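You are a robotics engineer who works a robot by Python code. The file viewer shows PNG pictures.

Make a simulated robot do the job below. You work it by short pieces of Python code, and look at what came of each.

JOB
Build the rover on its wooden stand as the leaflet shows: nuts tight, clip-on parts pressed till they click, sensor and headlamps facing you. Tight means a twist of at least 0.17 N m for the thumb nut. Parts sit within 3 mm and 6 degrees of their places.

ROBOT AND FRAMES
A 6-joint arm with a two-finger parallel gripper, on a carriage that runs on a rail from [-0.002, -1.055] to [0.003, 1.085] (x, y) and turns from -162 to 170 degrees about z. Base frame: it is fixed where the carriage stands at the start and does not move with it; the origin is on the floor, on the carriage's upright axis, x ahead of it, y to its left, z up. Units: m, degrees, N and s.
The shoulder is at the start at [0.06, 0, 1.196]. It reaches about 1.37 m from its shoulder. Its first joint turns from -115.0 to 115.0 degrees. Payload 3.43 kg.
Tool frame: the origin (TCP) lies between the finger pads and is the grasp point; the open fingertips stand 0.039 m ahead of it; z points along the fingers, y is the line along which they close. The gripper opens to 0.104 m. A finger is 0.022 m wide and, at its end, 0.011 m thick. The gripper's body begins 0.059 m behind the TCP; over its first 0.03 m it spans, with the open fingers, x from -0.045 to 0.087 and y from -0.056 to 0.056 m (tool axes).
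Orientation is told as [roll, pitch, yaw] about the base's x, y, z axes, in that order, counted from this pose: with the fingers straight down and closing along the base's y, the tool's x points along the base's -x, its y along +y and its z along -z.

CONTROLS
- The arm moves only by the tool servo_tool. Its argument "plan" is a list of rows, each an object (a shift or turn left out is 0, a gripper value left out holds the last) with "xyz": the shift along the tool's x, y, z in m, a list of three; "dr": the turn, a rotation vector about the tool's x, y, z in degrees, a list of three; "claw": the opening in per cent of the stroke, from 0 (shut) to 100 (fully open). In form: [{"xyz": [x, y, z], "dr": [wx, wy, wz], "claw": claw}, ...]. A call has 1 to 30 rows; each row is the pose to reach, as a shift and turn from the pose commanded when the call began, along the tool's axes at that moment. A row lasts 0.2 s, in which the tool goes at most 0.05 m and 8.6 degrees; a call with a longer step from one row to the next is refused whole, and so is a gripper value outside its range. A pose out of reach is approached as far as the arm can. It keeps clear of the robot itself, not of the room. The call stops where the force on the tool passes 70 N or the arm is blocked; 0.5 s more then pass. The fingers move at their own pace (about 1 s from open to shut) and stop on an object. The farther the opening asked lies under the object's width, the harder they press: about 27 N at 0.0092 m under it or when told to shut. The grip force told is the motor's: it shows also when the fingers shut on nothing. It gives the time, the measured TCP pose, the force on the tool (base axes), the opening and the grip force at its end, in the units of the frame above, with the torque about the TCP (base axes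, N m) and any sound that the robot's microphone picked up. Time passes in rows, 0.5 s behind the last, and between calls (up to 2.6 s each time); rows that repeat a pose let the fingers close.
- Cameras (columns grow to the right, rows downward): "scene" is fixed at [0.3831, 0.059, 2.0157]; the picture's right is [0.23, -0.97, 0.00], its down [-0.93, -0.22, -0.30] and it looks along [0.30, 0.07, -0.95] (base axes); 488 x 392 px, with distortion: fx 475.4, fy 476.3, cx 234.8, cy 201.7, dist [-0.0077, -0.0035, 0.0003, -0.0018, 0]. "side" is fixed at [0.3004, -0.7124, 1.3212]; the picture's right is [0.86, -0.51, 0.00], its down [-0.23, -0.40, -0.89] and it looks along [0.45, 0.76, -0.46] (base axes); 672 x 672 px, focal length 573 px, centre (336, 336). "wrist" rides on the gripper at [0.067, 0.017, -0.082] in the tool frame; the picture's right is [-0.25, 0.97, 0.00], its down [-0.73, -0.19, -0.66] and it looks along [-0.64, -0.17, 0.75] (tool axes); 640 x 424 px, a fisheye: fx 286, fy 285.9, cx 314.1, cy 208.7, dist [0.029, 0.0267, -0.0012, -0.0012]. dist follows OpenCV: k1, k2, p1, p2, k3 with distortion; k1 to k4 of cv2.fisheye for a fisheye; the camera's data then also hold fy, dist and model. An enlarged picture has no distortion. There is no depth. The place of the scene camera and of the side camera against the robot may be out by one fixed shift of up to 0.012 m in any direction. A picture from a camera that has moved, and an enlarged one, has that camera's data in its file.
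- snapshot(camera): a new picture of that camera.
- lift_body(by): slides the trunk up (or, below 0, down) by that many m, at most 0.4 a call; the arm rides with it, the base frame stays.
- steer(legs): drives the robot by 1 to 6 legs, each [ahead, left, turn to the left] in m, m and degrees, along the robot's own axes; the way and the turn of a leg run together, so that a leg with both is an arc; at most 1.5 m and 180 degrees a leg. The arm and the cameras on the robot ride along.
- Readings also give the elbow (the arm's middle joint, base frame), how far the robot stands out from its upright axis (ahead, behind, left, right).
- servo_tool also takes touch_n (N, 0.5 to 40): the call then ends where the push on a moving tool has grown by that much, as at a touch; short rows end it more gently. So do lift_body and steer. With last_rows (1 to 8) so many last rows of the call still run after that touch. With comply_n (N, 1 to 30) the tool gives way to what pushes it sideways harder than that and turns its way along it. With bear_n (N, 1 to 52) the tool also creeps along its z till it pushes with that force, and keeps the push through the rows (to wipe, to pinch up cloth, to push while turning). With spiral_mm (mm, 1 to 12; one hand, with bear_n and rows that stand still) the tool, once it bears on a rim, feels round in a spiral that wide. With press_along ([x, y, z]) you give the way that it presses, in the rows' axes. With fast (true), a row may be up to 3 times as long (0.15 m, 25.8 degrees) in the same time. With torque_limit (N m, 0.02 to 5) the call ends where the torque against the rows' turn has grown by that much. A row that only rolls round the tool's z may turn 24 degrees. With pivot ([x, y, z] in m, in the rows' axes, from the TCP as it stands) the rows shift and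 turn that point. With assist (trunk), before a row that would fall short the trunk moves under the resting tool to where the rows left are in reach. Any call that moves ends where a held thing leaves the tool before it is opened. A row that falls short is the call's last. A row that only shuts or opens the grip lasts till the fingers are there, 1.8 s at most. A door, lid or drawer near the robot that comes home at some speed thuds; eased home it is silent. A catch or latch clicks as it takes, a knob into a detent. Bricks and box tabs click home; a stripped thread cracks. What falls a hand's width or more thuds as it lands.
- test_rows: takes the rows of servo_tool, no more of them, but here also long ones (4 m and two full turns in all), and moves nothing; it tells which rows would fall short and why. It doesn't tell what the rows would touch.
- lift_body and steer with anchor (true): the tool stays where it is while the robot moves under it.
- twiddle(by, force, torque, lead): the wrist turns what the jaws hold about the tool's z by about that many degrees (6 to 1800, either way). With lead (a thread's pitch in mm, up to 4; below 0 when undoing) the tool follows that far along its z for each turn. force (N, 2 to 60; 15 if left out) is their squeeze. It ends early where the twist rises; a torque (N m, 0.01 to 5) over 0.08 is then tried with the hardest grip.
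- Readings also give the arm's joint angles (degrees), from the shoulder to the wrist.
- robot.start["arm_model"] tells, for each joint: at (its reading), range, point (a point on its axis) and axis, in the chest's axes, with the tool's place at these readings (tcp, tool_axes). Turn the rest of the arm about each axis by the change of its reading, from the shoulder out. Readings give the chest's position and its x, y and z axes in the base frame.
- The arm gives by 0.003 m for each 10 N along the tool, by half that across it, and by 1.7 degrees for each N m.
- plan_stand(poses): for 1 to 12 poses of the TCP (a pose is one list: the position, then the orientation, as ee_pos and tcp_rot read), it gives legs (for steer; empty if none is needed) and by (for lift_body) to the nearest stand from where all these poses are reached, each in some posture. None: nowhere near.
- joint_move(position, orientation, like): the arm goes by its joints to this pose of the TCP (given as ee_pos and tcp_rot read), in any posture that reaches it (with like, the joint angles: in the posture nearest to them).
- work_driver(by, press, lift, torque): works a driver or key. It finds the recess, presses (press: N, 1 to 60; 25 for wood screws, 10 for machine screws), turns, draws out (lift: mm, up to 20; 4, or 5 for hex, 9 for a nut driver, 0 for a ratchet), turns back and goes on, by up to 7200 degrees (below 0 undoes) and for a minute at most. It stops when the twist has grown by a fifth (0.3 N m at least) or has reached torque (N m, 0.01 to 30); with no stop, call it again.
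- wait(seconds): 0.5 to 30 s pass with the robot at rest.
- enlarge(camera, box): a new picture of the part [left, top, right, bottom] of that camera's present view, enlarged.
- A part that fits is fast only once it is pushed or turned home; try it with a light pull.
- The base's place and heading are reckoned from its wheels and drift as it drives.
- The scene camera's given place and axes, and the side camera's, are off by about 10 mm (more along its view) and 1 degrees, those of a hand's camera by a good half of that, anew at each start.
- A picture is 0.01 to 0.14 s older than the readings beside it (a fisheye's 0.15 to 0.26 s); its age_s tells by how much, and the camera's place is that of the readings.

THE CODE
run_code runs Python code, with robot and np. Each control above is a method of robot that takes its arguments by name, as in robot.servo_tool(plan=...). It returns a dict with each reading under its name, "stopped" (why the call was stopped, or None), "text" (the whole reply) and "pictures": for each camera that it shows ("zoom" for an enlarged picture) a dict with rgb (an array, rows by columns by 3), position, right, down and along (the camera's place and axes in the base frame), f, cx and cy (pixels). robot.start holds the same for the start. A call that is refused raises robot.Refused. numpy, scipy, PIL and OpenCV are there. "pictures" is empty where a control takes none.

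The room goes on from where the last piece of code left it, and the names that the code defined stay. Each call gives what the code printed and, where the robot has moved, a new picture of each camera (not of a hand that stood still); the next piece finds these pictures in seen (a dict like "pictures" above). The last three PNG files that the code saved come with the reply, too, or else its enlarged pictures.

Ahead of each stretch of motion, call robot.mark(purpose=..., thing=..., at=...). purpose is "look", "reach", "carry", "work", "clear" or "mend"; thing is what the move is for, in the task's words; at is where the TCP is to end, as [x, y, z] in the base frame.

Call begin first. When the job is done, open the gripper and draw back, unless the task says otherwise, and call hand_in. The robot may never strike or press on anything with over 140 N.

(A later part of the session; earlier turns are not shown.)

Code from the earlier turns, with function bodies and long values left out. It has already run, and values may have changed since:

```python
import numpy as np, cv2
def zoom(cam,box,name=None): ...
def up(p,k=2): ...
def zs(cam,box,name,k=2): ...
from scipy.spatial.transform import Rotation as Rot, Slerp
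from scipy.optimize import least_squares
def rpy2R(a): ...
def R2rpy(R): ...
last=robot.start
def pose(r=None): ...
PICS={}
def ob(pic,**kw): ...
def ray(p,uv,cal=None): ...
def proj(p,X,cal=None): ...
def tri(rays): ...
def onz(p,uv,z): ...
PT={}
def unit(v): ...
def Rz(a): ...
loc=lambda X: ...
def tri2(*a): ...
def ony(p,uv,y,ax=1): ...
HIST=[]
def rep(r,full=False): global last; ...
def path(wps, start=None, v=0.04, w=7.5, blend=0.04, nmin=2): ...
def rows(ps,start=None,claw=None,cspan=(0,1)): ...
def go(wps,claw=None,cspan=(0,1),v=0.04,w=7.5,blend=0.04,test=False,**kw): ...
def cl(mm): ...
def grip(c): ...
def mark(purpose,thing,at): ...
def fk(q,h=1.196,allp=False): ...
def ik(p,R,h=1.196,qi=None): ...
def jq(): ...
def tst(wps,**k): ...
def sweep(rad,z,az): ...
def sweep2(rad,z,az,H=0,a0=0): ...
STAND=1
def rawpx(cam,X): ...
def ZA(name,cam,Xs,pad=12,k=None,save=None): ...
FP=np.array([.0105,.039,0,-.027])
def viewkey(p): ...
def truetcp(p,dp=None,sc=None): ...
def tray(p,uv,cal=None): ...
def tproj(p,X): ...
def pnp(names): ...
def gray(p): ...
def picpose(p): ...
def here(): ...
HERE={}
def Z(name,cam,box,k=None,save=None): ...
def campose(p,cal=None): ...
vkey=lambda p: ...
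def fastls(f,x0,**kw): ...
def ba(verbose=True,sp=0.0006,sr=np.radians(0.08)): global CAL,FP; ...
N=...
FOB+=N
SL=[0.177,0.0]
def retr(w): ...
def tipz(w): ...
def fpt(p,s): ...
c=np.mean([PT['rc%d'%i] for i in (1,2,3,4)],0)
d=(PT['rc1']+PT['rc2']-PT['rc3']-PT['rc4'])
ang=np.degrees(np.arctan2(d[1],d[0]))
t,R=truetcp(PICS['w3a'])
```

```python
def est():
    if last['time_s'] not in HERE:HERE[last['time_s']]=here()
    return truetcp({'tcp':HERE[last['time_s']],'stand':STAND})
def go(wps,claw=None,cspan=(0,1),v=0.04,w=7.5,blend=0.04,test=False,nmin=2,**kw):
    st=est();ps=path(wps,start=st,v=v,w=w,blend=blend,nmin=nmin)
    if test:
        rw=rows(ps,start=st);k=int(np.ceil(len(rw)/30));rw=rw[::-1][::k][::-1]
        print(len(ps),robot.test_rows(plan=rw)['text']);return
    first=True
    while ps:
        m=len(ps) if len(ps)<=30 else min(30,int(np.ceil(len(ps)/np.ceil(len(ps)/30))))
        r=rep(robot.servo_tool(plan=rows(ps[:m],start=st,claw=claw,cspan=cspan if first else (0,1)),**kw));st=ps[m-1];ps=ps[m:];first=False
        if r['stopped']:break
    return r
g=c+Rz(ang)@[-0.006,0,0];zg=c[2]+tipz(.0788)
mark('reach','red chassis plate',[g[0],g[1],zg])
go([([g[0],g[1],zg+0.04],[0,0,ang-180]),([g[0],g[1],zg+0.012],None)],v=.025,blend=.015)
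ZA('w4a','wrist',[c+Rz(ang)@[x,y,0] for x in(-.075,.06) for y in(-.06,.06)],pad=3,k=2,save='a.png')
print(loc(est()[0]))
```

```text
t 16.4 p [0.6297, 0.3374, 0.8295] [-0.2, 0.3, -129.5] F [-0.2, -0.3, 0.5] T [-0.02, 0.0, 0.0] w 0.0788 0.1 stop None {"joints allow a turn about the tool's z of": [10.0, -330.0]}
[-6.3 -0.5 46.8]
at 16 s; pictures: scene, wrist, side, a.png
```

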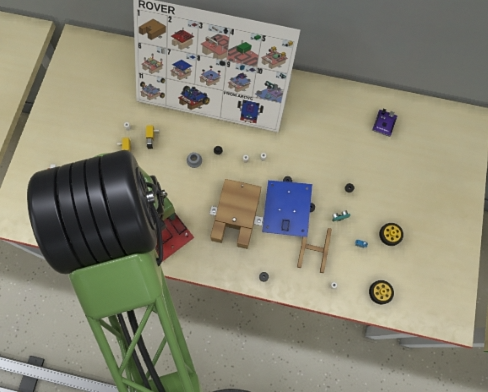

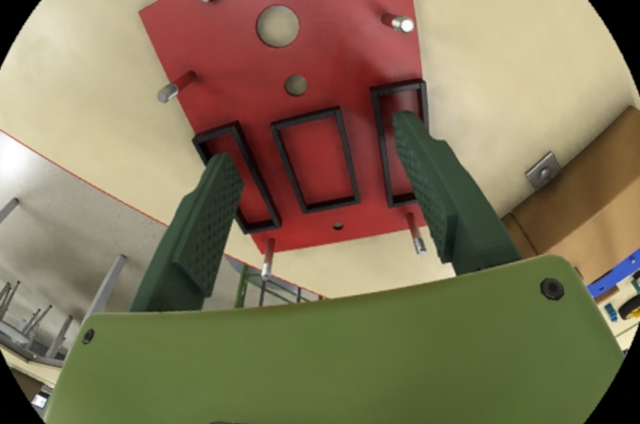

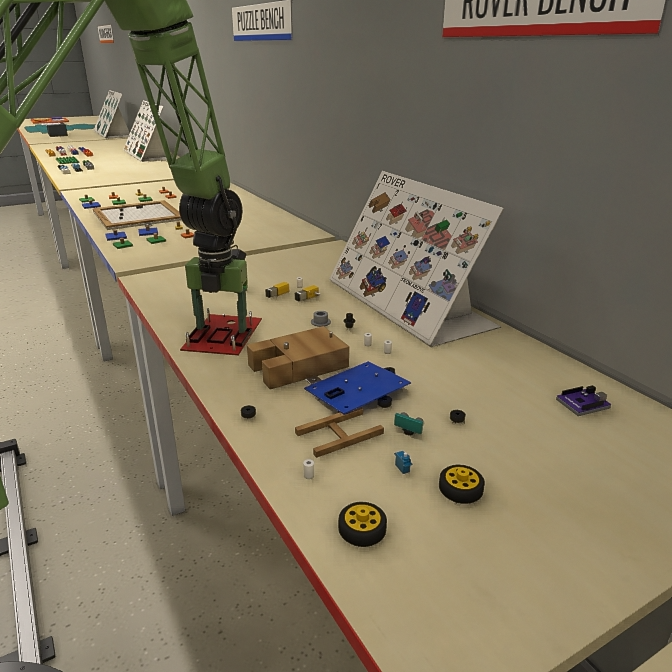

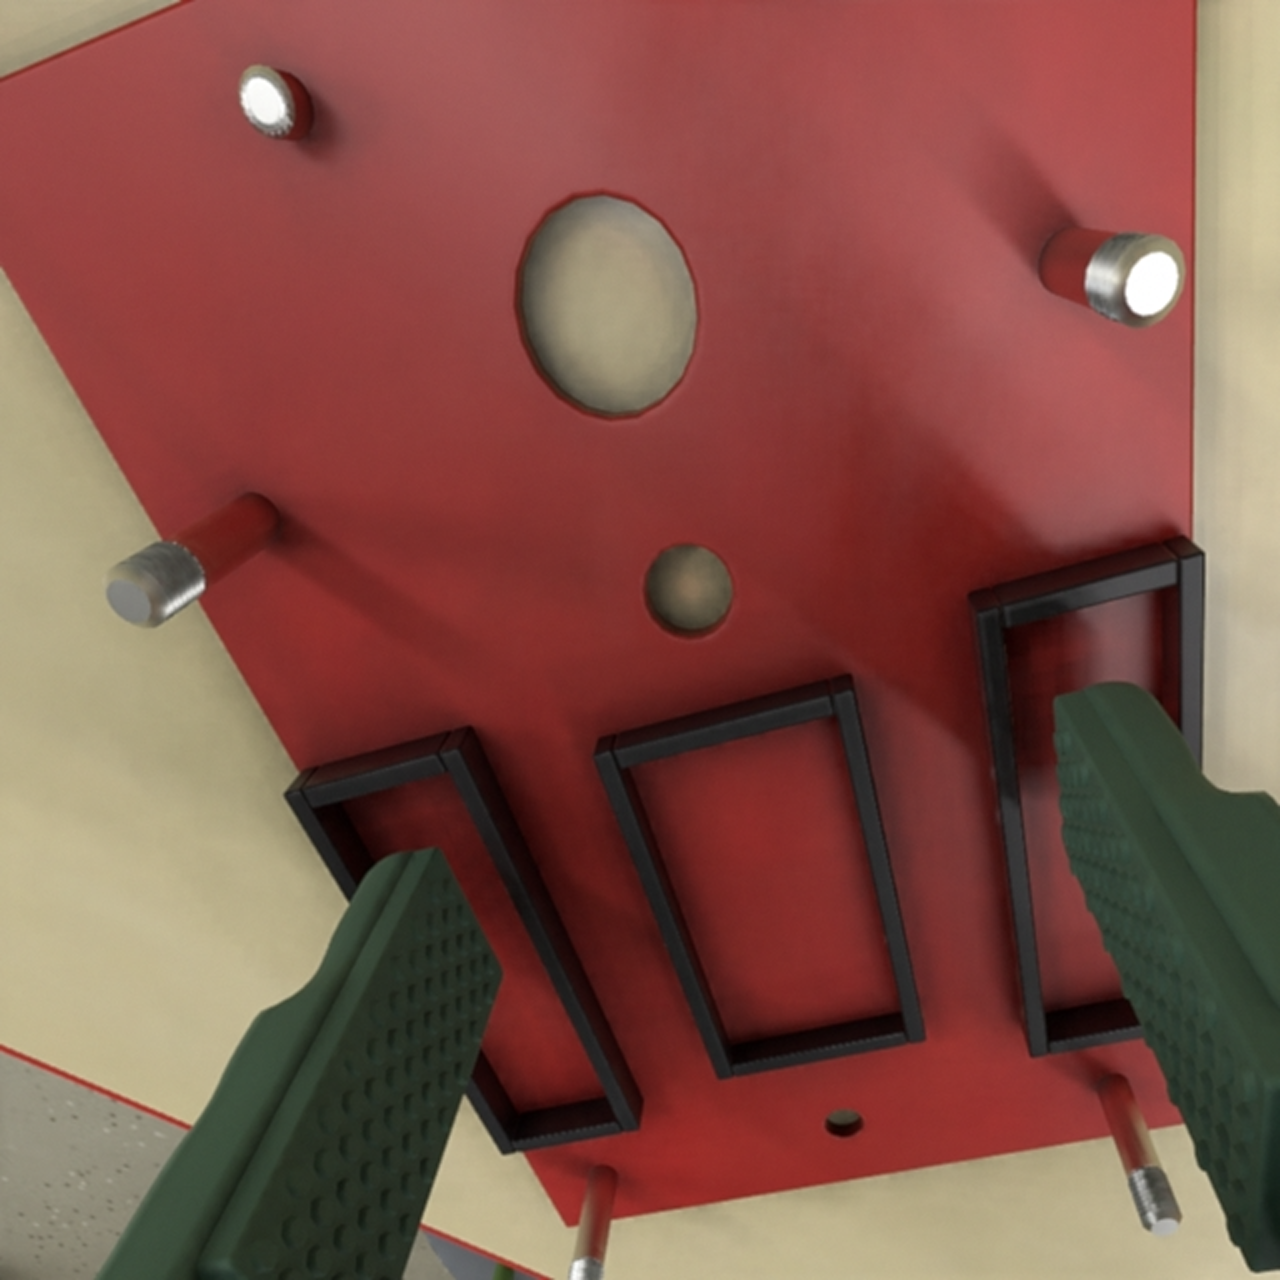

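```python
ob('w4a',rp1=(261,100),rs1=(129,601),rs2=(1151,283),rs3=(1165,1226),rh1=(607,305),rh2=(689,591),rh3=(845,1123),rc4=(568,1226))
ba()
c=np.mean([PT['rc%d'%i] for i in (1,2,3,4)],0)
d=(PT['rc1']+PT['rc2']-PT['rc3']-PT['rc4']);ang=np.degrees(np.arctan2(d[1],d[0]));print(c,ang)
print(loc(est()[0]),R2rpy(est()[1]))
g=c+Rz(ang)@[-0.006,0,0];zg=c[2]+tipz(.0788)
go([([g[0],g[1],zg-0.002],[0,0,ang-180])],v=.003,touch_n=3)
print(loc(est()[0]),tipz(.0788))
```

```text
cost 50.4 515 FP [ 10.5317  38.837    1.0305 -30.5587] {0: array([-0.22,  1.06, -0.19]), 1: array([0., 0., 0.])}
scene [-4.4  7.8  1.7] [ 0.12  0.74 -0.62] sd [3.1 3.  2.1] [0.12 0.14 0.15]
side [-10.2   7.6  -3.9] [ 0.75 -0.79  0.  ] sd [2.7 2.3 1.3] [0.05 0.07 0.14]
wrist [-1.7  1.8 -5.6] [ 0.43  0.46 -0.04] sd [0.3 0.3 0.5] [0.07 0.08 0.14]
fing [('f2', (3, 5)), ('d1', (7, 0)), ('f3', (7, -4))]
[[-0.14  0.29 -0.06 -0.01  0.06  0.01]
 [ 0.12 -0.19  0.39  0.01 -0.01 -0.03]
 [ 0.98 -6.66  0.02  0.01  0.21 -1.22]
 [ 0.29 -0.31  0.11 -0.02  0.01  0.21]
 [-0.23  0.18 -0.45 -0.    0.   -0.1 ]
 [ 0.   -0.   -0.    0.    0.    0.  ]]
[0.6331 0.3429 0.7831] 50.696183479007914
[-6.3  0.  46. ] [  -0.2454    0.287  -129.5903]
t 18.3 p [0.6288, 0.3383, 0.8185] [0.0, -0.1, -129.6] F [-0.1, -1.2, 1.1] T [0.01, 0.01, -0.01] w 0.0788 0.0 stop stopped in row 7: the force on the tool changed by as much as was asked; the commanded pose now lies on the row's line, as far along as the tool got {"joints allow a turn about the tool's z of": [10.0, -330.0], 'stopped in row 7': "the force on the tool changed by as much as was asked; the commanded pose now lies on the row's line, as far along as the tool got"}
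[-6.7 -0.3 35.8] 0.0345042
at 18 s; pictures: scene, wrist, side
```

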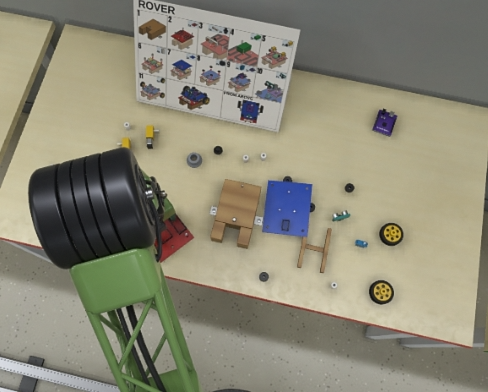

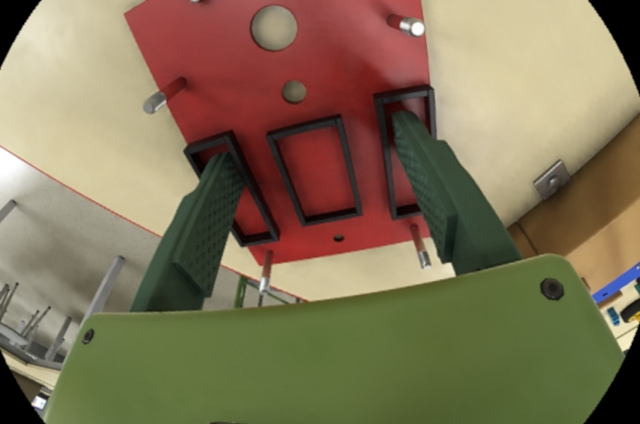

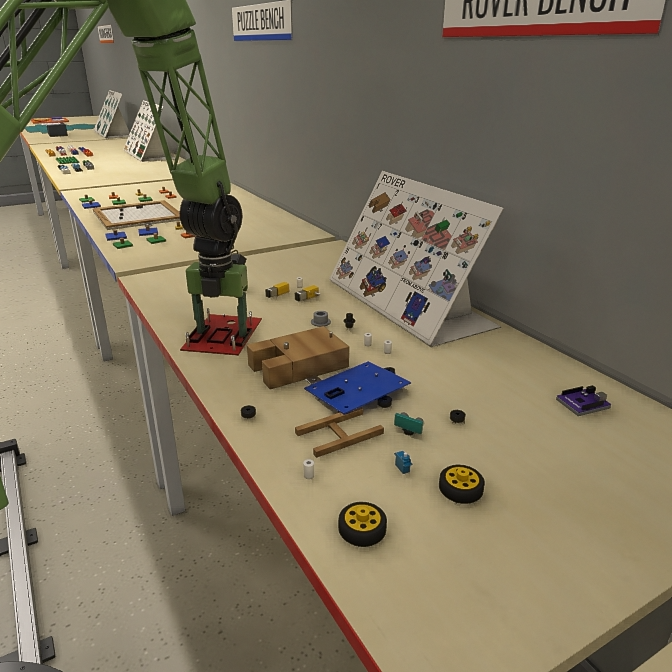

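```python
def rep(r,full=False):
    global last
    last=r;HIST.append({k:v for k,v in r.items() if k!='pictures'})
    if full: print(r['text']);return r
    known={'stopped','text','time_s','ee_pos','tcp_rot','contact_force','torque','grip_width','grasp_force','joint angles','elbow','trunk travel left (down, up)','robot x, y, heading','stands out','chest position','chest axes','pictures'}
    ex=[l[:260] for l in r['text'].split('\n') if l.split(':')[0] not in known and not l.startswith('joints allow')]
    print('t',r['time_s'],'p',r['ee_pos'],r['tcp_rot'],'F',r['contact_force'],'T',r['torque'],'w',r['grip_width'],r['grasp_force'],'q6',r['joint angles'][6],ex or '')
    return r
grip(cl(58))
d=PT['pinA']-PT['pinB'];HD=np.degrees(np.arctan2(d[1],d[0]))%360;print(HD)
tgt=PT['pinA']+Rz(HD)@[-.0243-.0065,0,0];tgt[2]=0.835+.003+.0358+.008
mark('carry','red chassis plate',tgt-[0,0,.02])
p=est()[0]
if last['grip_width']>.066:
    go([(p+[0,0,.075],None),([tgt[0],tgt[1],tgt[2]+.012],[0,0,HD-180]),(tgt,None)],v=.025,blend=.02)
    Z('w5a','wrist',[150,0,460,280],k=2,save='a.png')
    ZA('d5','side',[[.62,.08,.81],[.8,.08,.81],[.62,.2,.88],[.8,.2,.88]],pad=4,save='b.png')
```

```text
t 18.8 p [0.6288, 0.3383, 0.8184] [0.2, 0.2, -129.0] F [-0.3, 0.0, -1.1] T [0.16, -0.11, 0.04] w 0.0717 27.1 q6 157.9 ['mean force: [0.04, 0.06, 0.27]']
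179.84991498239626
t 23.9 p [0.7134, 0.1436, 0.8835] [0.0, 0.1, -0.6] F [-1.5, -0.3, -1.9] T [0.01, 0.03, 0.0] w 0.0717 26.7 q6 10.5
at 24 s; pictures: scene, wrist, side, a.png, b.png
```

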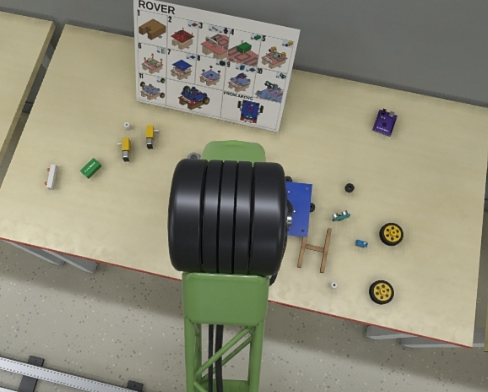

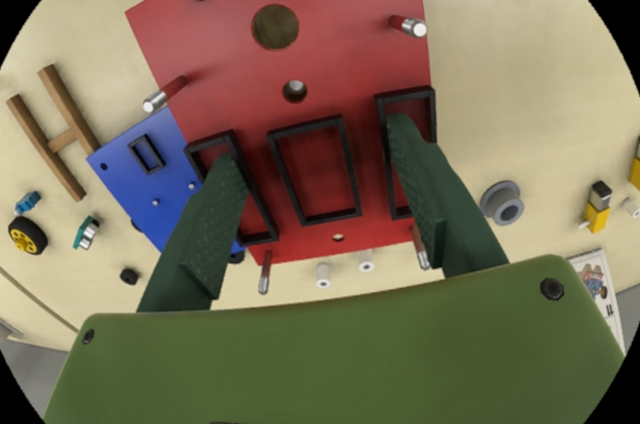

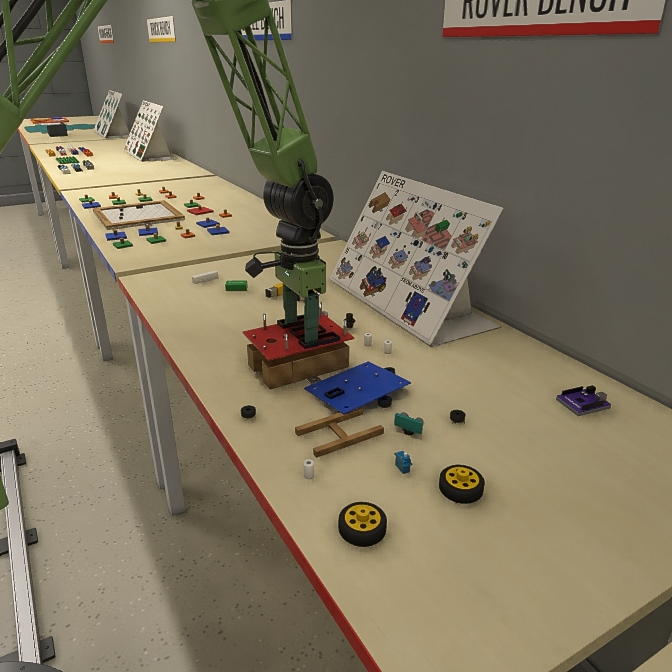

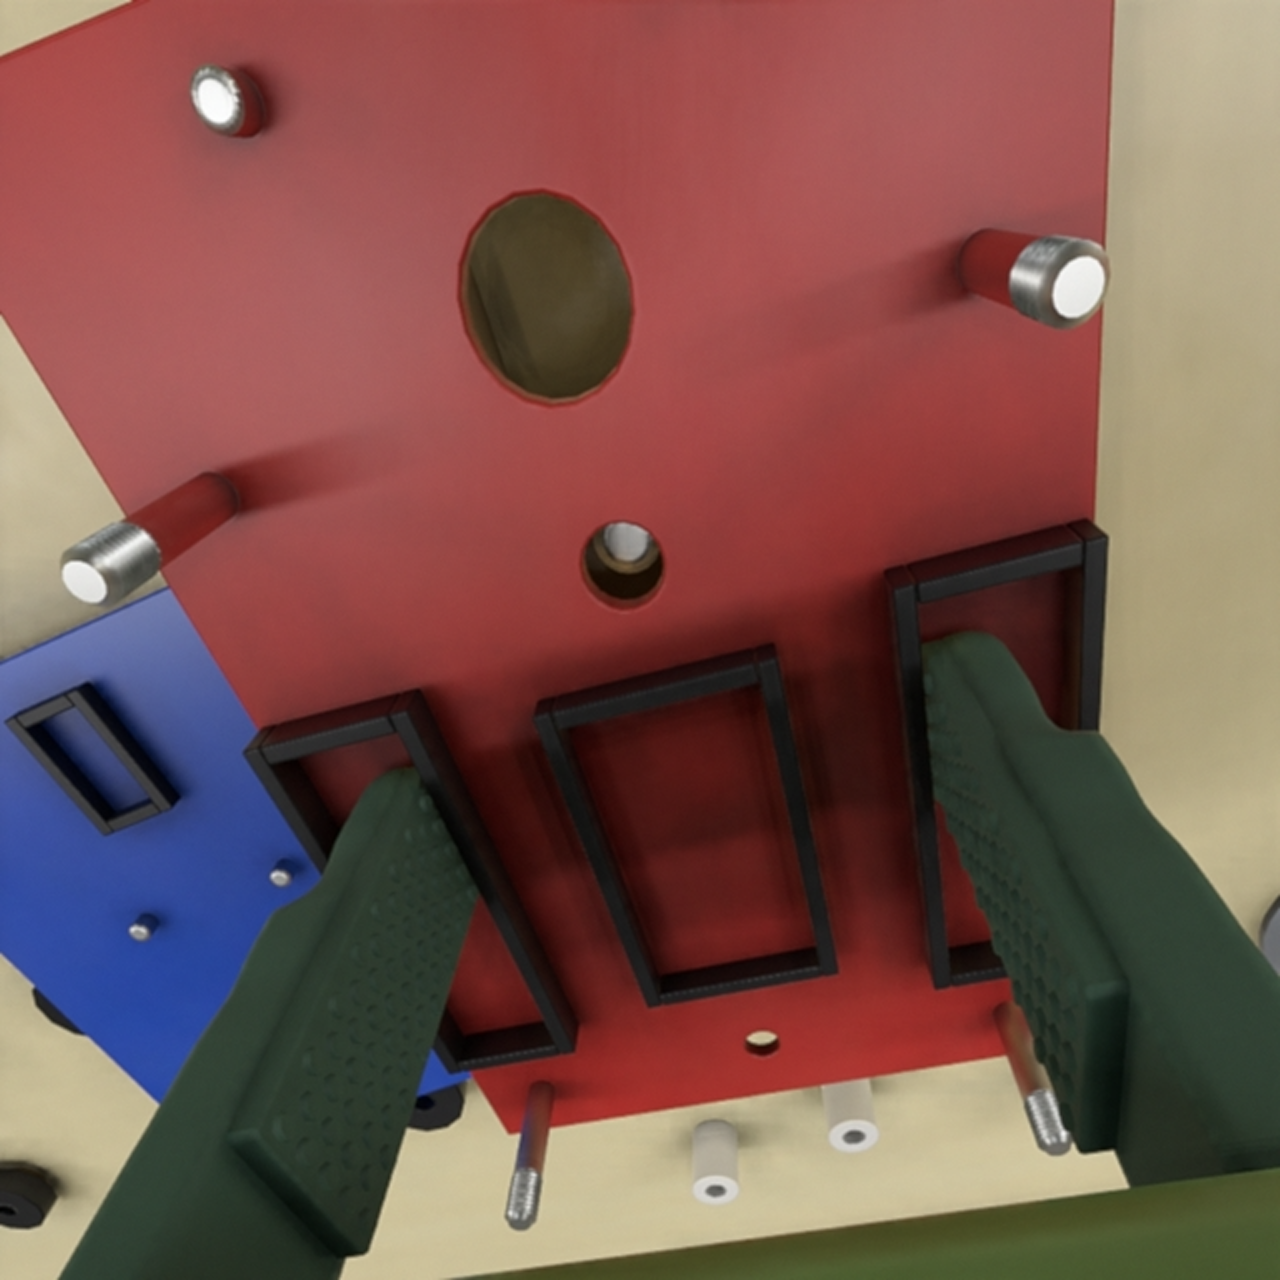

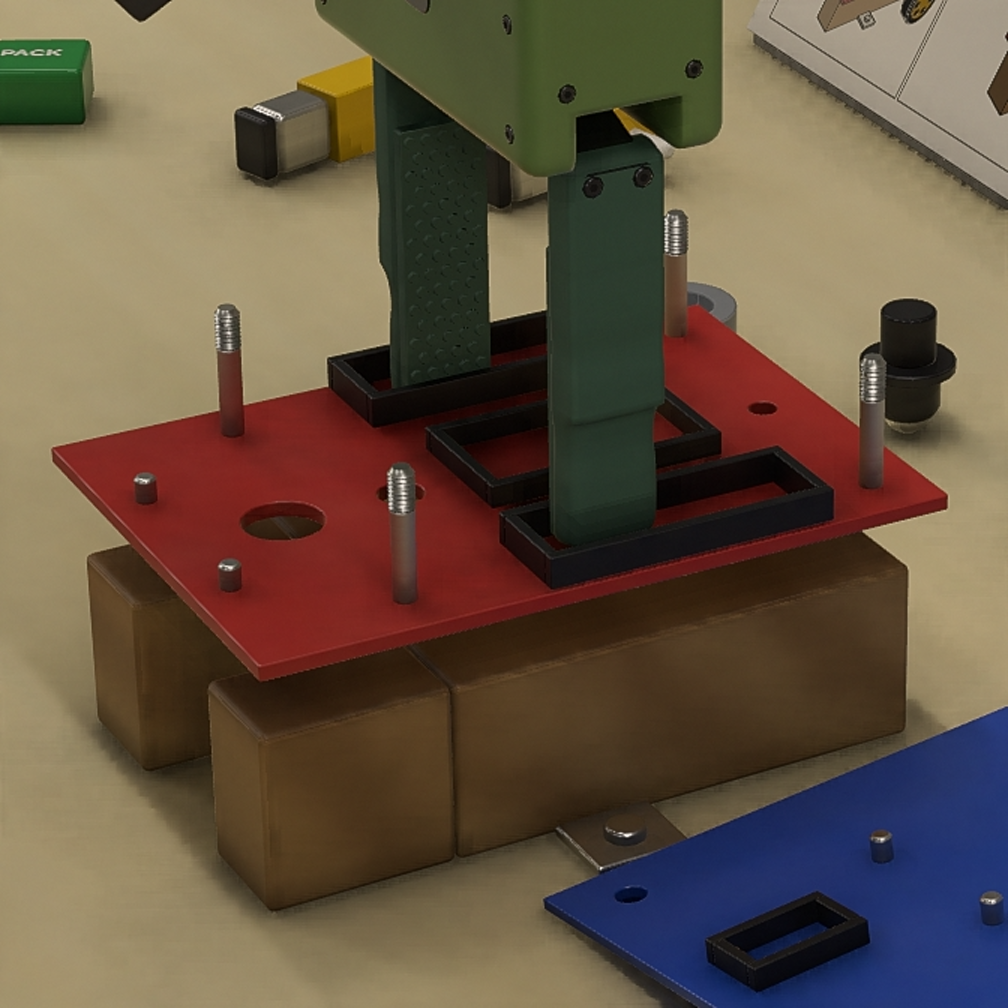

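```python
RED={n:loc(PT[n])/1000 for n in PT if n[0]=='r' and n!='ring'}
RED.update({k:np.array(v)/1000 for k,v in dict(rc1=[85,60,0],rc2=[85,-60,0],rc3=[-85,-60,0],rc4=[-85,60,0],rs1=[45.2,47.1,32.2],rs2=[45.2,-47.1,32.2],rs3=[-72,-47.1,32.2],rs4=[-72,47.1,32.2],rp1=[76.5,24,6.1],rp2=[76.5,-24,6.1],rh1=[53.6,0,0],rh2=[24.3,0,0],rh3=[-70,0,0]).items()})
def fit(model,obs,p0,yaw0,flat=False,show=True):
    oo=[(p,n,np.array(uv,float)) for p,d in obs.items() for n,uv in d.items()]
    def un(x): return x[:3],Rot.from_euler('xyz',[0,0,x[3]] if flat else [x[4],x[5],x[3]],degrees=True).as_matrix()
    def f(x):
        t,R=un(x);return np.concatenate([proj(p,t+R@model[n])-uv for p,n,uv in oo])
    s=least_squares(f,np.r_[p0,yaw0,[] if flat else [0,0]],x_scale=[1e-3]*3+[1]*(1 if flat else 3),loss='soft_l1',f_scale=3)
    if show:print('fit',s.x.round(4),'rms',np.sqrt(np.mean(s.fun**2)).round(1),[(p,n,e.round().tolist()) for (p,n,_),e in zip(oo,s.fun.reshape(-1,2)) if np.linalg.norm(e)>5])
    return un(s.x)
ob('w5a',pinA=(627,541),sp3=(716,1190),sp2=(854,1136),bp2=(281,878),bp3=(140,931))
ob('d5',scrR=(626,828),bh4=(631,894),bc4=(544,902),bp2=(881,834),bp3=(993,896))
ba()
ow={'w5a':dict(rp1=(213,100),rs1=(84,581),rs2=(1078,286),rs3=(1057,1148),rs4=(519,1221),rh1=(546,298),rh2=(623,565),rh3=(762,1043),rc4=(510,1134))}
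od={'d5':dict(rc1=(52,447),rc2=(259,668),rc3=(948,494),rc4=(695,306),rs1=(228,307),rs2=(401,467),rs3=(872,357),rs4=(676,212),rp1=(145,477),rp2=(229,563),rh1=(283,520),rh3=(763,408))}
for o in (ow,od,{**ow,**od}):
    t,R=fit(RED,o,[.71,.14,.85],180);print(t+R@RED['rh2']-PT['pinA'],t+R@RED['rh3']-PT['pinB'])
print(PT['pinA'],PT['pinB'],est()[0])
```

```text
cost 54.9 541 FP [ 10.5049  38.8351   0.9406 -30.4548] {0: array([-0.45,  1.62, -0.19]), 1: array([0., 0., 0.])}
scene [-4.9  8.1  0.6] [ 0.13  0.72 -0.66] sd [3.  2.9 1.9] [0.12 0.14 0.12]
side [-11.    9.4  -4.3] [ 0.74 -0.83 -0.04] sd [2.2 2.  1.3] [0.05 0.07 0.12]
wrist [-1.8  1.8 -5.4] [ 0.44  0.47 -0.02] sd [0.3 0.3 0.5] [0.07 0.08 0.13]
fing [('f2', (3, 5)), ('d1', (7, 0)), ('f3', (7, -4))]
[[ 0.11 -0.2   0.73  0.01 -0.03 -0.03]
 [ 0.53 -6.28  0.09  0.02  0.16 -1.23]
 [ 0.17 -0.26  0.31 -0.02  0.01  0.2 ]
 [-0.36  0.24 -0.15 -0.    0.01 -0.1 ]
 [ 0.26 -0.15 -0.76 -0.01  0.03  0.01]
 [-0.    0.   -0.    0.    0.   -0.  ]]
fit [  0.7076   0.1434   0.8475 179.3592  -0.2392  -0.2416] rms 1.3 []
[-0.0003  0.0002  0.0118] [-0.0002 -0.0005  0.0122]
fit [  0.7102   0.1529   0.8418 137.0334  49.25    19.7476] rms 15.4 [('d5', 'rc1', [-21.0, 3.0]), ('d5', 'rc2', [27.0, -32.0]), ('d5', 'rc3', [-27.0, 2.0]), ('d5', 'rc4', [22.0, -20.0]), ('d5', 'rs1', [-13.0, 3.0]), ('d5', 'rs3', [-29.0, 8.0]), ('d5', 'rs4', [5.0, -18.0]), ('d5', 'rp2', [17.0, -9.0])]
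[ 0.0098  0.0251 -0.0022] [-0.0195 -0.0351  0.0304]
fit [  0.7085   0.1399   0.848  176.0649  43.2789   0.1369] rms 97.3 [('w5a', 'rp1', [54.0, -65.0]), ('w5a', 'rs1', [232.0, -8.0]), ('w5a', 'rs2', [-40.0, -9.0]), ('w5a', 'rs3', [-52.0, -154.0]), ('w5a', 'rs4', [141.0, 117.0]), ('w5a', 'rh1', [-1.0, 15.0]), ('w5a', 'rh2', [-13.0, 13.0]), ('w5a', 'rh3', [-35.0, 12.0]), ('w5a', 'rc4', [-1.0, 174.0]), ('d5', 'rc1', [156.0, 14.0]), ('d5', 'rc2', [-160.0, -41.0]), ('d5', 'rc3', [-193.0, -11.0]), ('d5', 'rc4', [230.0, 7.0]), ('d5', 'rs1', [101.0, 0.0]), ('d5', 'rs2', [-167.0, -19.0]), ('d5', 'rs3', [-187.0, -1.0]), ('d5', 'rs4', [135.0, 1.0]), ('d5', 'rp1', [58.0, 4.0]), ('d5', 'rp2', [-71.0, -15.0]), ('d5', 'rh3', [16.0, 7.0])]
[ 0.0006 -0.0019  0.0122] [ 0.0005 -0.0081  0.0131]
[0.6837 0.1434 0.8358] [0.7778 0.1431 0.8351] [0.7139 0.1433 0.8826]
at 24 s; pictures: none, as the robot has not moved
```

```python
sw=dict(rc1='rc2',rc2='rc1',rc3='rc4',rc4='rc3',rs1='rs2',rs2='rs1',rs3='rs4',rs4='rs3',rp1='rp2',rp2='rp1')
od={'d5':{sw.get(n,n):uv for n,uv in od['d5'].items()}}
fit(RED,od,[.71,.14,.85],180)
t,R=fit(RED,{**ow,**od},[.71,.14,.85],180);print(t+R@RED['rh2']-PT['pinA'],t+R@RED['rh3']-PT['pinB'])
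d=PT['pinA']-PT['pinB'];HD=np.degrees(np.arctan2(d[1],d[0]))%360
RV=(PT['pinA']+PT['pinB'])/2+Rz(HD)@[.02285,0,0];RV[2]=PT['stFR'][2]+.0035;print(HD,RV)
def toolfor(obj,want):
    # tool pose that brings the held object from pose obj to pose want
    p,Rt=est();Q=want[1]@obj[1].T;return want[0]+Q@(p-obj[0]),Q@Rt
pp,RR=toolfor((t,R),(RV,Rz(HD)));print(pp,R2rpy(RR))
mark('carry','red chassis plate',pp)
go([(pp+[0,0,.0135],RR)],v=.004)
go([(pp+[0,0,-.003],RR)],v=.004,touch_n=5)
print(est()[0]-pp)
```

```text
fit [  0.7093   0.1454   0.846  179.1741  -0.0138  -0.2486] rms 0.9 []
fit [  0.7078   0.1432   0.8473 179.3066  -0.0244  -0.2709] rms 1.6 []
[-0.0002  0.0001  0.0117] [-0.0001 -0.0007  0.012 ]
179.82774770747824 [0.7079 0.1433 0.8273]
[0.7138 0.1435 0.8626] [-0.0547 -0.1064 -0.0137]
t 24.8 p [0.7147, 0.1443, 0.8763] [0.0, 0.2, 0.1] F [0.2, -0.3, -3.4] T [-0.02, 0.01, 0.0] w 0.0717 26.7 q6 10.0 
t 26.8 p [0.7138, 0.1414, 0.8629] [-0.1, -0.3, 0.2] F [0.6, -0.3, -2.9] T [-0.03, 0.0, -0.03] w 0.0717 27.3 q6 10.0 ["stopped in row 7: the force on the tool changed by as much as was asked; the commanded pose now lies on the row's line, as far along as the tool got"]
[-0.     -0.0009  0.0012]
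at 27 s; pictures: scene, wrist, side
```

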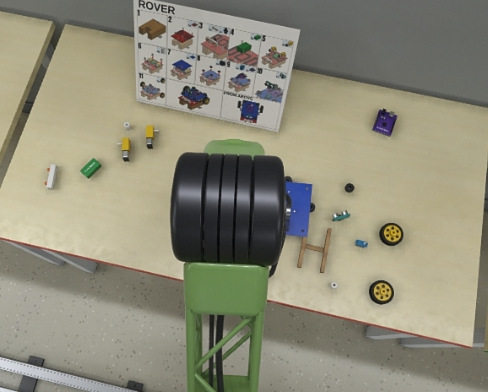

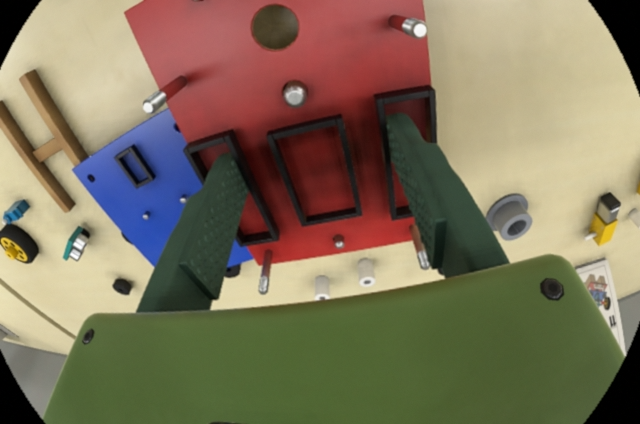

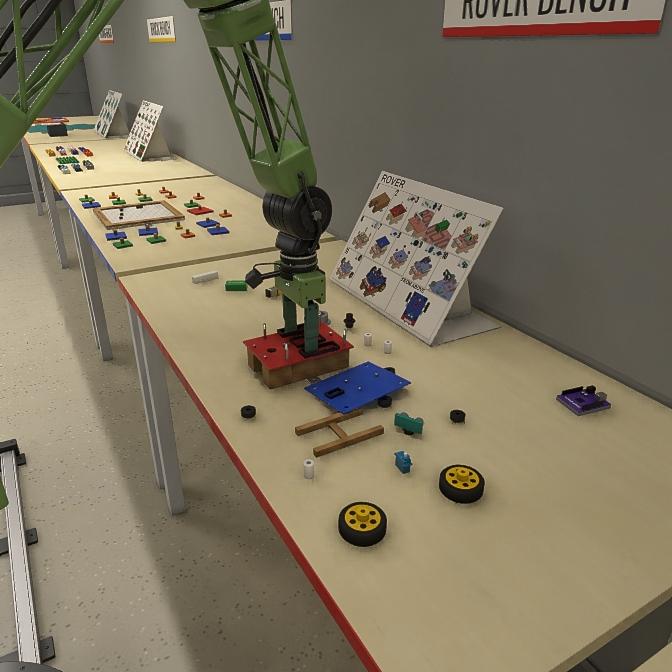

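```python
BEL=est()
def go(wps,claw=None,cspan=(0,1),v=0.04,w=7.5,blend=0.04,test=False,nmin=2,**kw):
    global BEL
    st=BEL;ps=path(wps,start=st,v=v,w=w,blend=blend,nmin=nmin)
    if test:
        rw=rows(ps,start=st);k=int(np.ceil(len(rw)/30));rw=rw[::-1][::k][::-1]
        print(len(ps),robot.test_rows(plan=rw)['text']);return
    first=True;b0=BEL;allp=[BEL]+ps
    while ps:
        m=len(ps) if len(ps)<=30 else min(30,int(np.ceil(len(ps)/np.ceil(len(ps)/30))))
        r=rep(robot.servo_tool(plan=rows(ps[:m],start=st,claw=claw,cspan=cspan if first else (0,1)),**kw));st=ps[m-1];ps=ps[m:];first=False
        if r['stopped']:break
    e=est()
    if r['stopped']:
        P=np.array([a for a,_ in allp]);S=np.linspace(0,len(P)-1,2000);PP=np.stack([np.interp(S,np.arange(len(P)),P[:,j]) for j in range(3)],1)
        i=np.argmin(np.linalg.norm(PP-e[0],axis=1));BEL=(PP[i],allp[int(round(S[i]))][1])
        if np.linalg.norm(PP[i]-e[0])>.004:BEL=e
    else:
        K=.6 if np.linalg.norm(st[0]-b0[0])>.08 else 0
        BEL=(st[0]+K*(e[0]-st[0]),Rot.from_matrix([st[1],e[1]]).mean([1-K+1e-9,K+1e-9]).as_matrix())
    return r
def seeit():
    global BEL
    BEL=est();return BEL
def toolfor(obj,want):
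    p,Rt=BEL;Q=want[1]@obj[1].T;return want[0]+Q@(p-obj[0]),Q@Rt
ZA('d6','side',[[.62,.08,.80],[.8,.08,.80],[.62,.2,.86],[.8,.2,.86]],pad=4,k=1.2,save='a.png')
TZ=.780
lbc=np.mean([PT['lb%d'%i] for i in (1,2,3,4)],0);d=PT['lb1']+PT['lb2']-PT['lb3']-PT['lb4'];lba=np.degrees(np.arctan2(d[1],d[0]));print(lbc,lba,np.linalg.norm(d)/2)
mark('clear','red chassis plate',BEL[0]+[0,0,.06])
grip(cl(77))
mark('reach','headlamp bar',[lbc[0],lbc[1],TZ+.026])
go([(BEL[0]+[0,0,.075],None),([lbc[0],lbc[1]-.03,.92],[0,0,lba]),([lbc[0],lbc[1],TZ+.07],None)],claw=cl(28),cspan=(.3,1),blend=.03)
Z('w7a','wrist',[215,40,425,250],k=2,save='b.png')
ZA('d7','side',[lbc+[-.04,0,-.02],lbc+[.04,0,.08]],pad=25,save='c.png')
```

```text
[0.7034 0.6611 0.7973] 9.219864966927181 0.0673105789692384
t 27.3 p [0.7138, 0.1415, 0.863] [-0.1, -0.3, 0.2] F [-0.4, -0.4, -0.7] T [0.03, -0.04, -0.01] w 0.0766 0.1 q6 10.0 ['mean force: [0.25, 0.38, -0.69]']
t 31.4 p [0.7027, 0.6619, 0.8496] [0.0, -0.2, 9.2] F [0.3, 0.4, 0.0] T [0.0, -0.03, 0.0] w 0.0278 0.0 q6 35.5
at 31 s; pictures: scene, wrist, side, a.png, b.png, c.png
```

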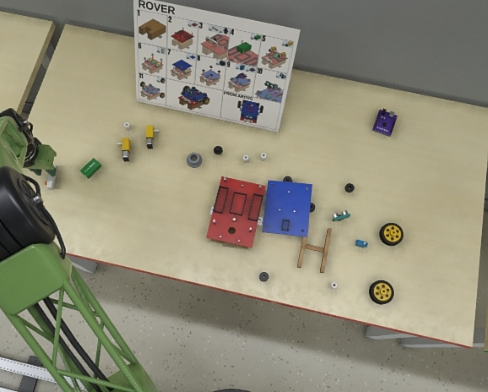

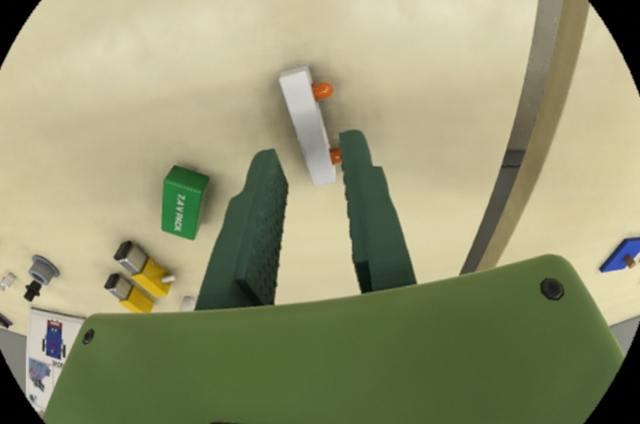

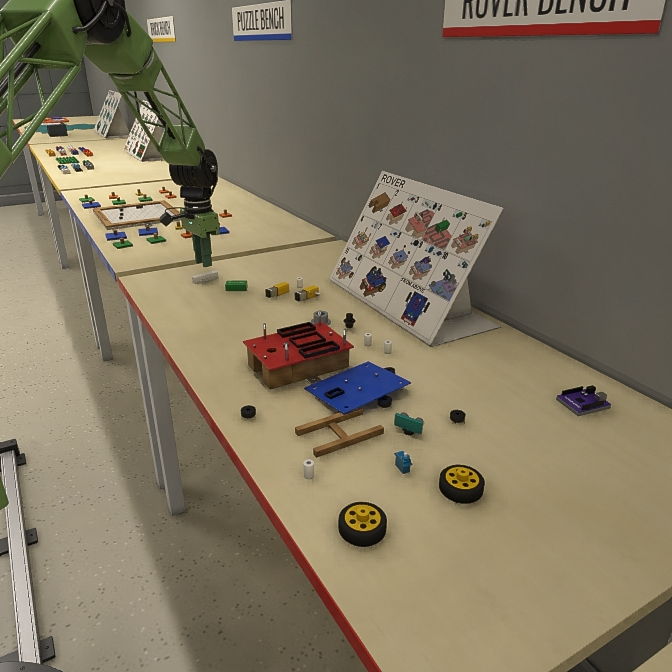

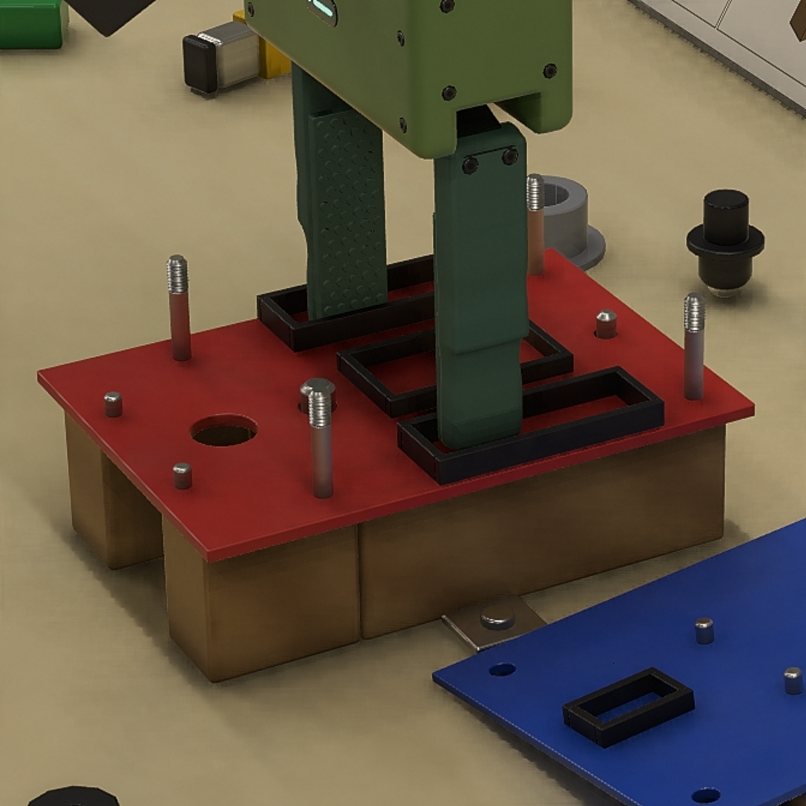

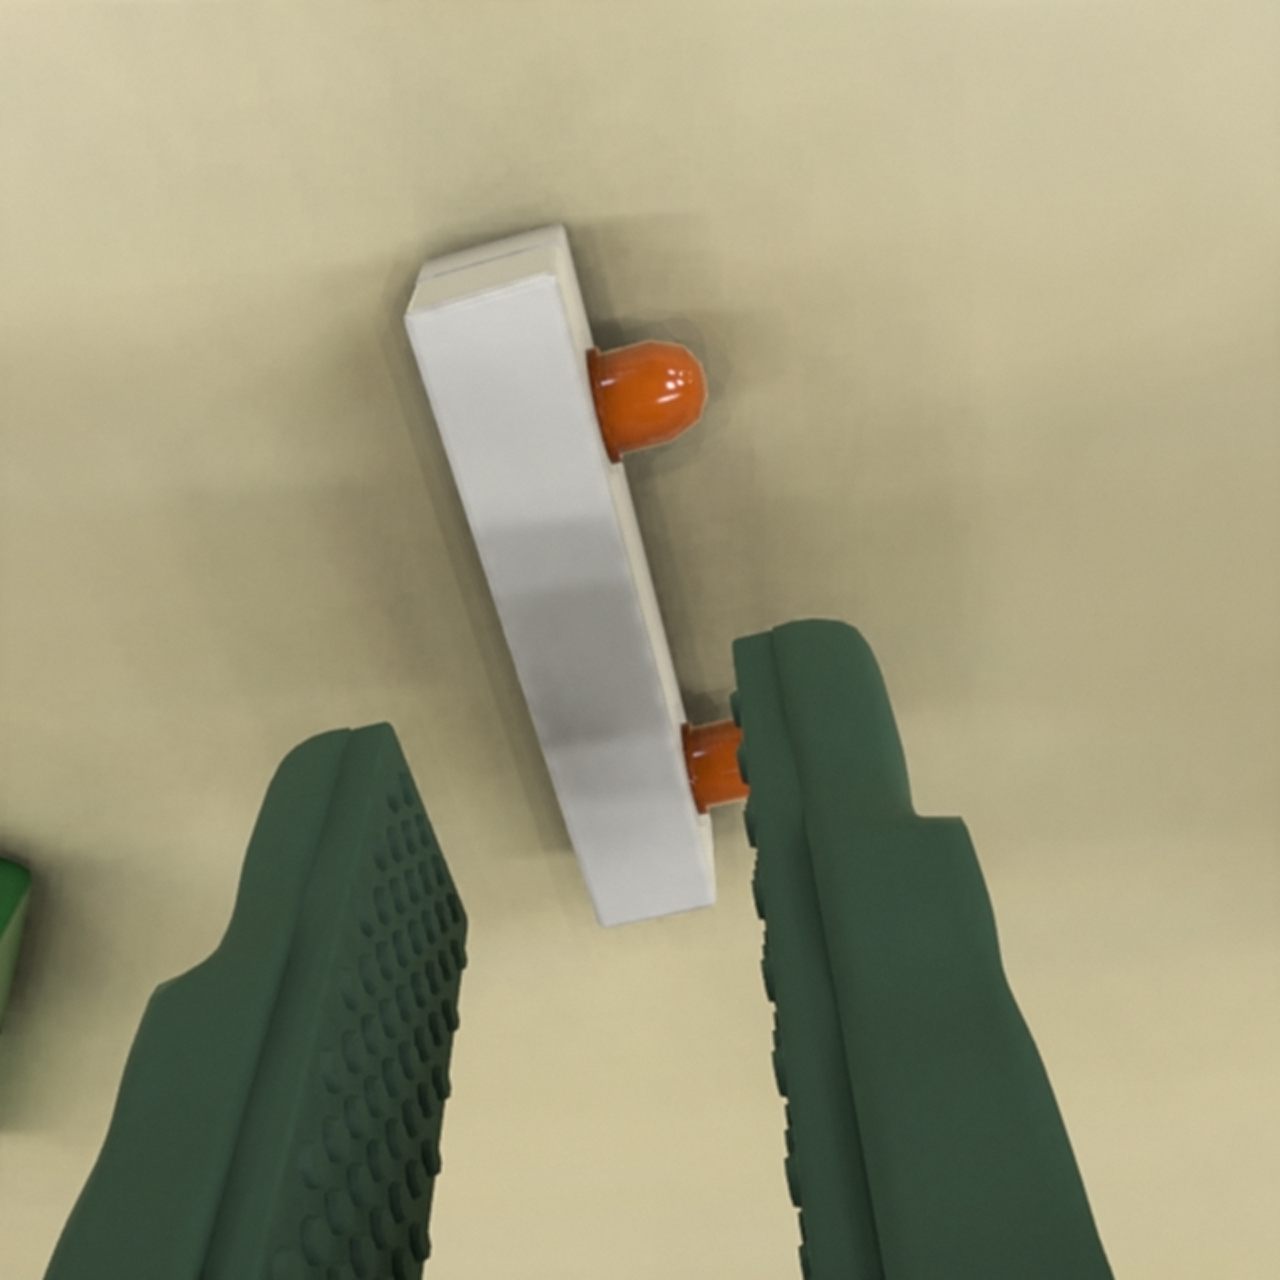

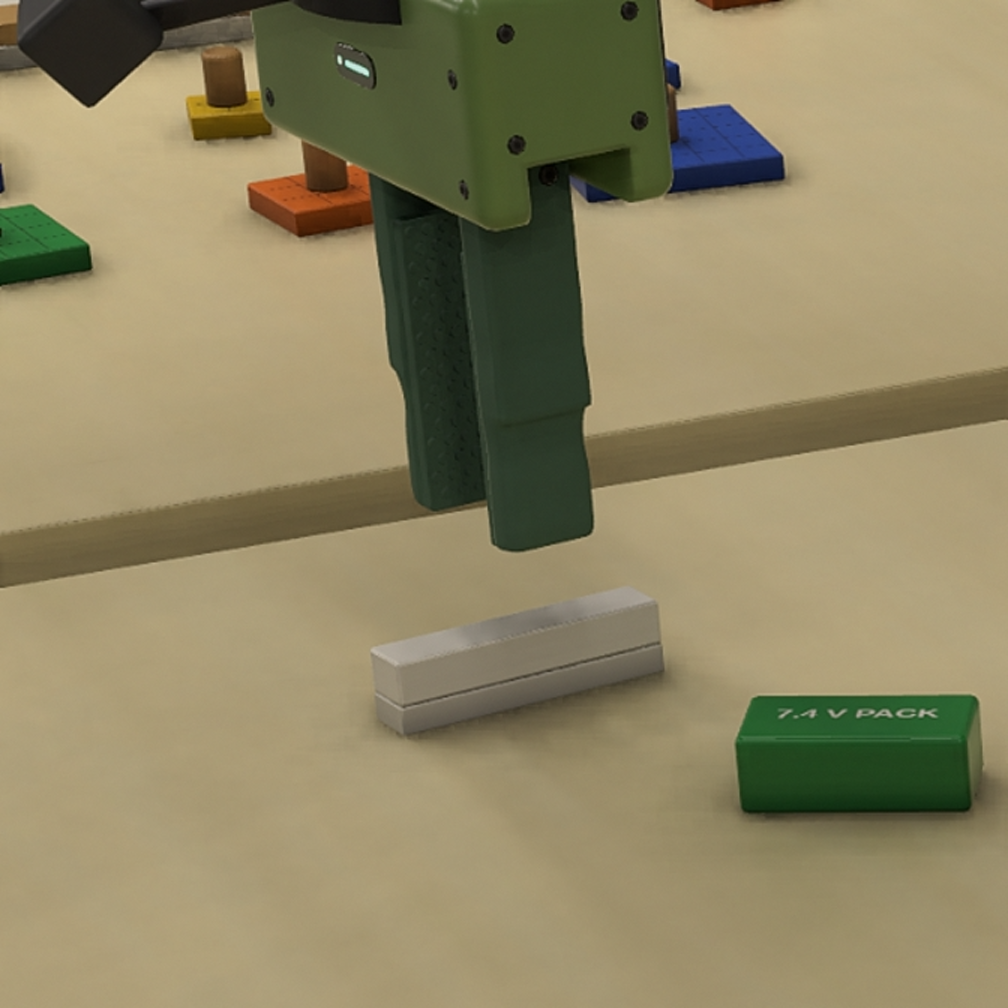

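```python
for s,uv in [(1,(390,721)),(-1,(467,920)),(1,(732,642))]:print((ony('w7a',uv,s*.0105,0)*1000).round(1),tipz(.0278))
ob('w7a',lb3=(404,318),lb4=(555,274),lb2=(603,926),lb1=(716,905),lb3b=(425,264),lb4b=(564,223))
ob('d7',lb1=(629,586),lb2=(659,601),lb3=(397,665),lb4=(371,649),lb3b=(405,735),lb4b=(378,717))
RW=lambda x,y,z=0:RV+Rz(HD)@np.array([x,y,z])/1000
ZA('s8','scene',[RW(x,y,z) for x in(-85,85) for y in(-60,60) for z in (0,32)],pad=3,k=2.5,save='a.png')
ZA('d8','side',[RW(x,y,z) for x in(-85,85) for y in(-60,60) for z in (-20,32)],pad=3,k=1.7,save='b.png')
Z('w7b','wrist',[95,155,225,315],save='c.png')
```

```text
[ 10.5 -14.7  25.4] 0.025477200000000002
[-10.5 -14.7  25. ] 0.025477200000000002
[10.5 14.6 25.1] 0.025477200000000002
at 31 s; pictures: a.png, b.png, c.png
```

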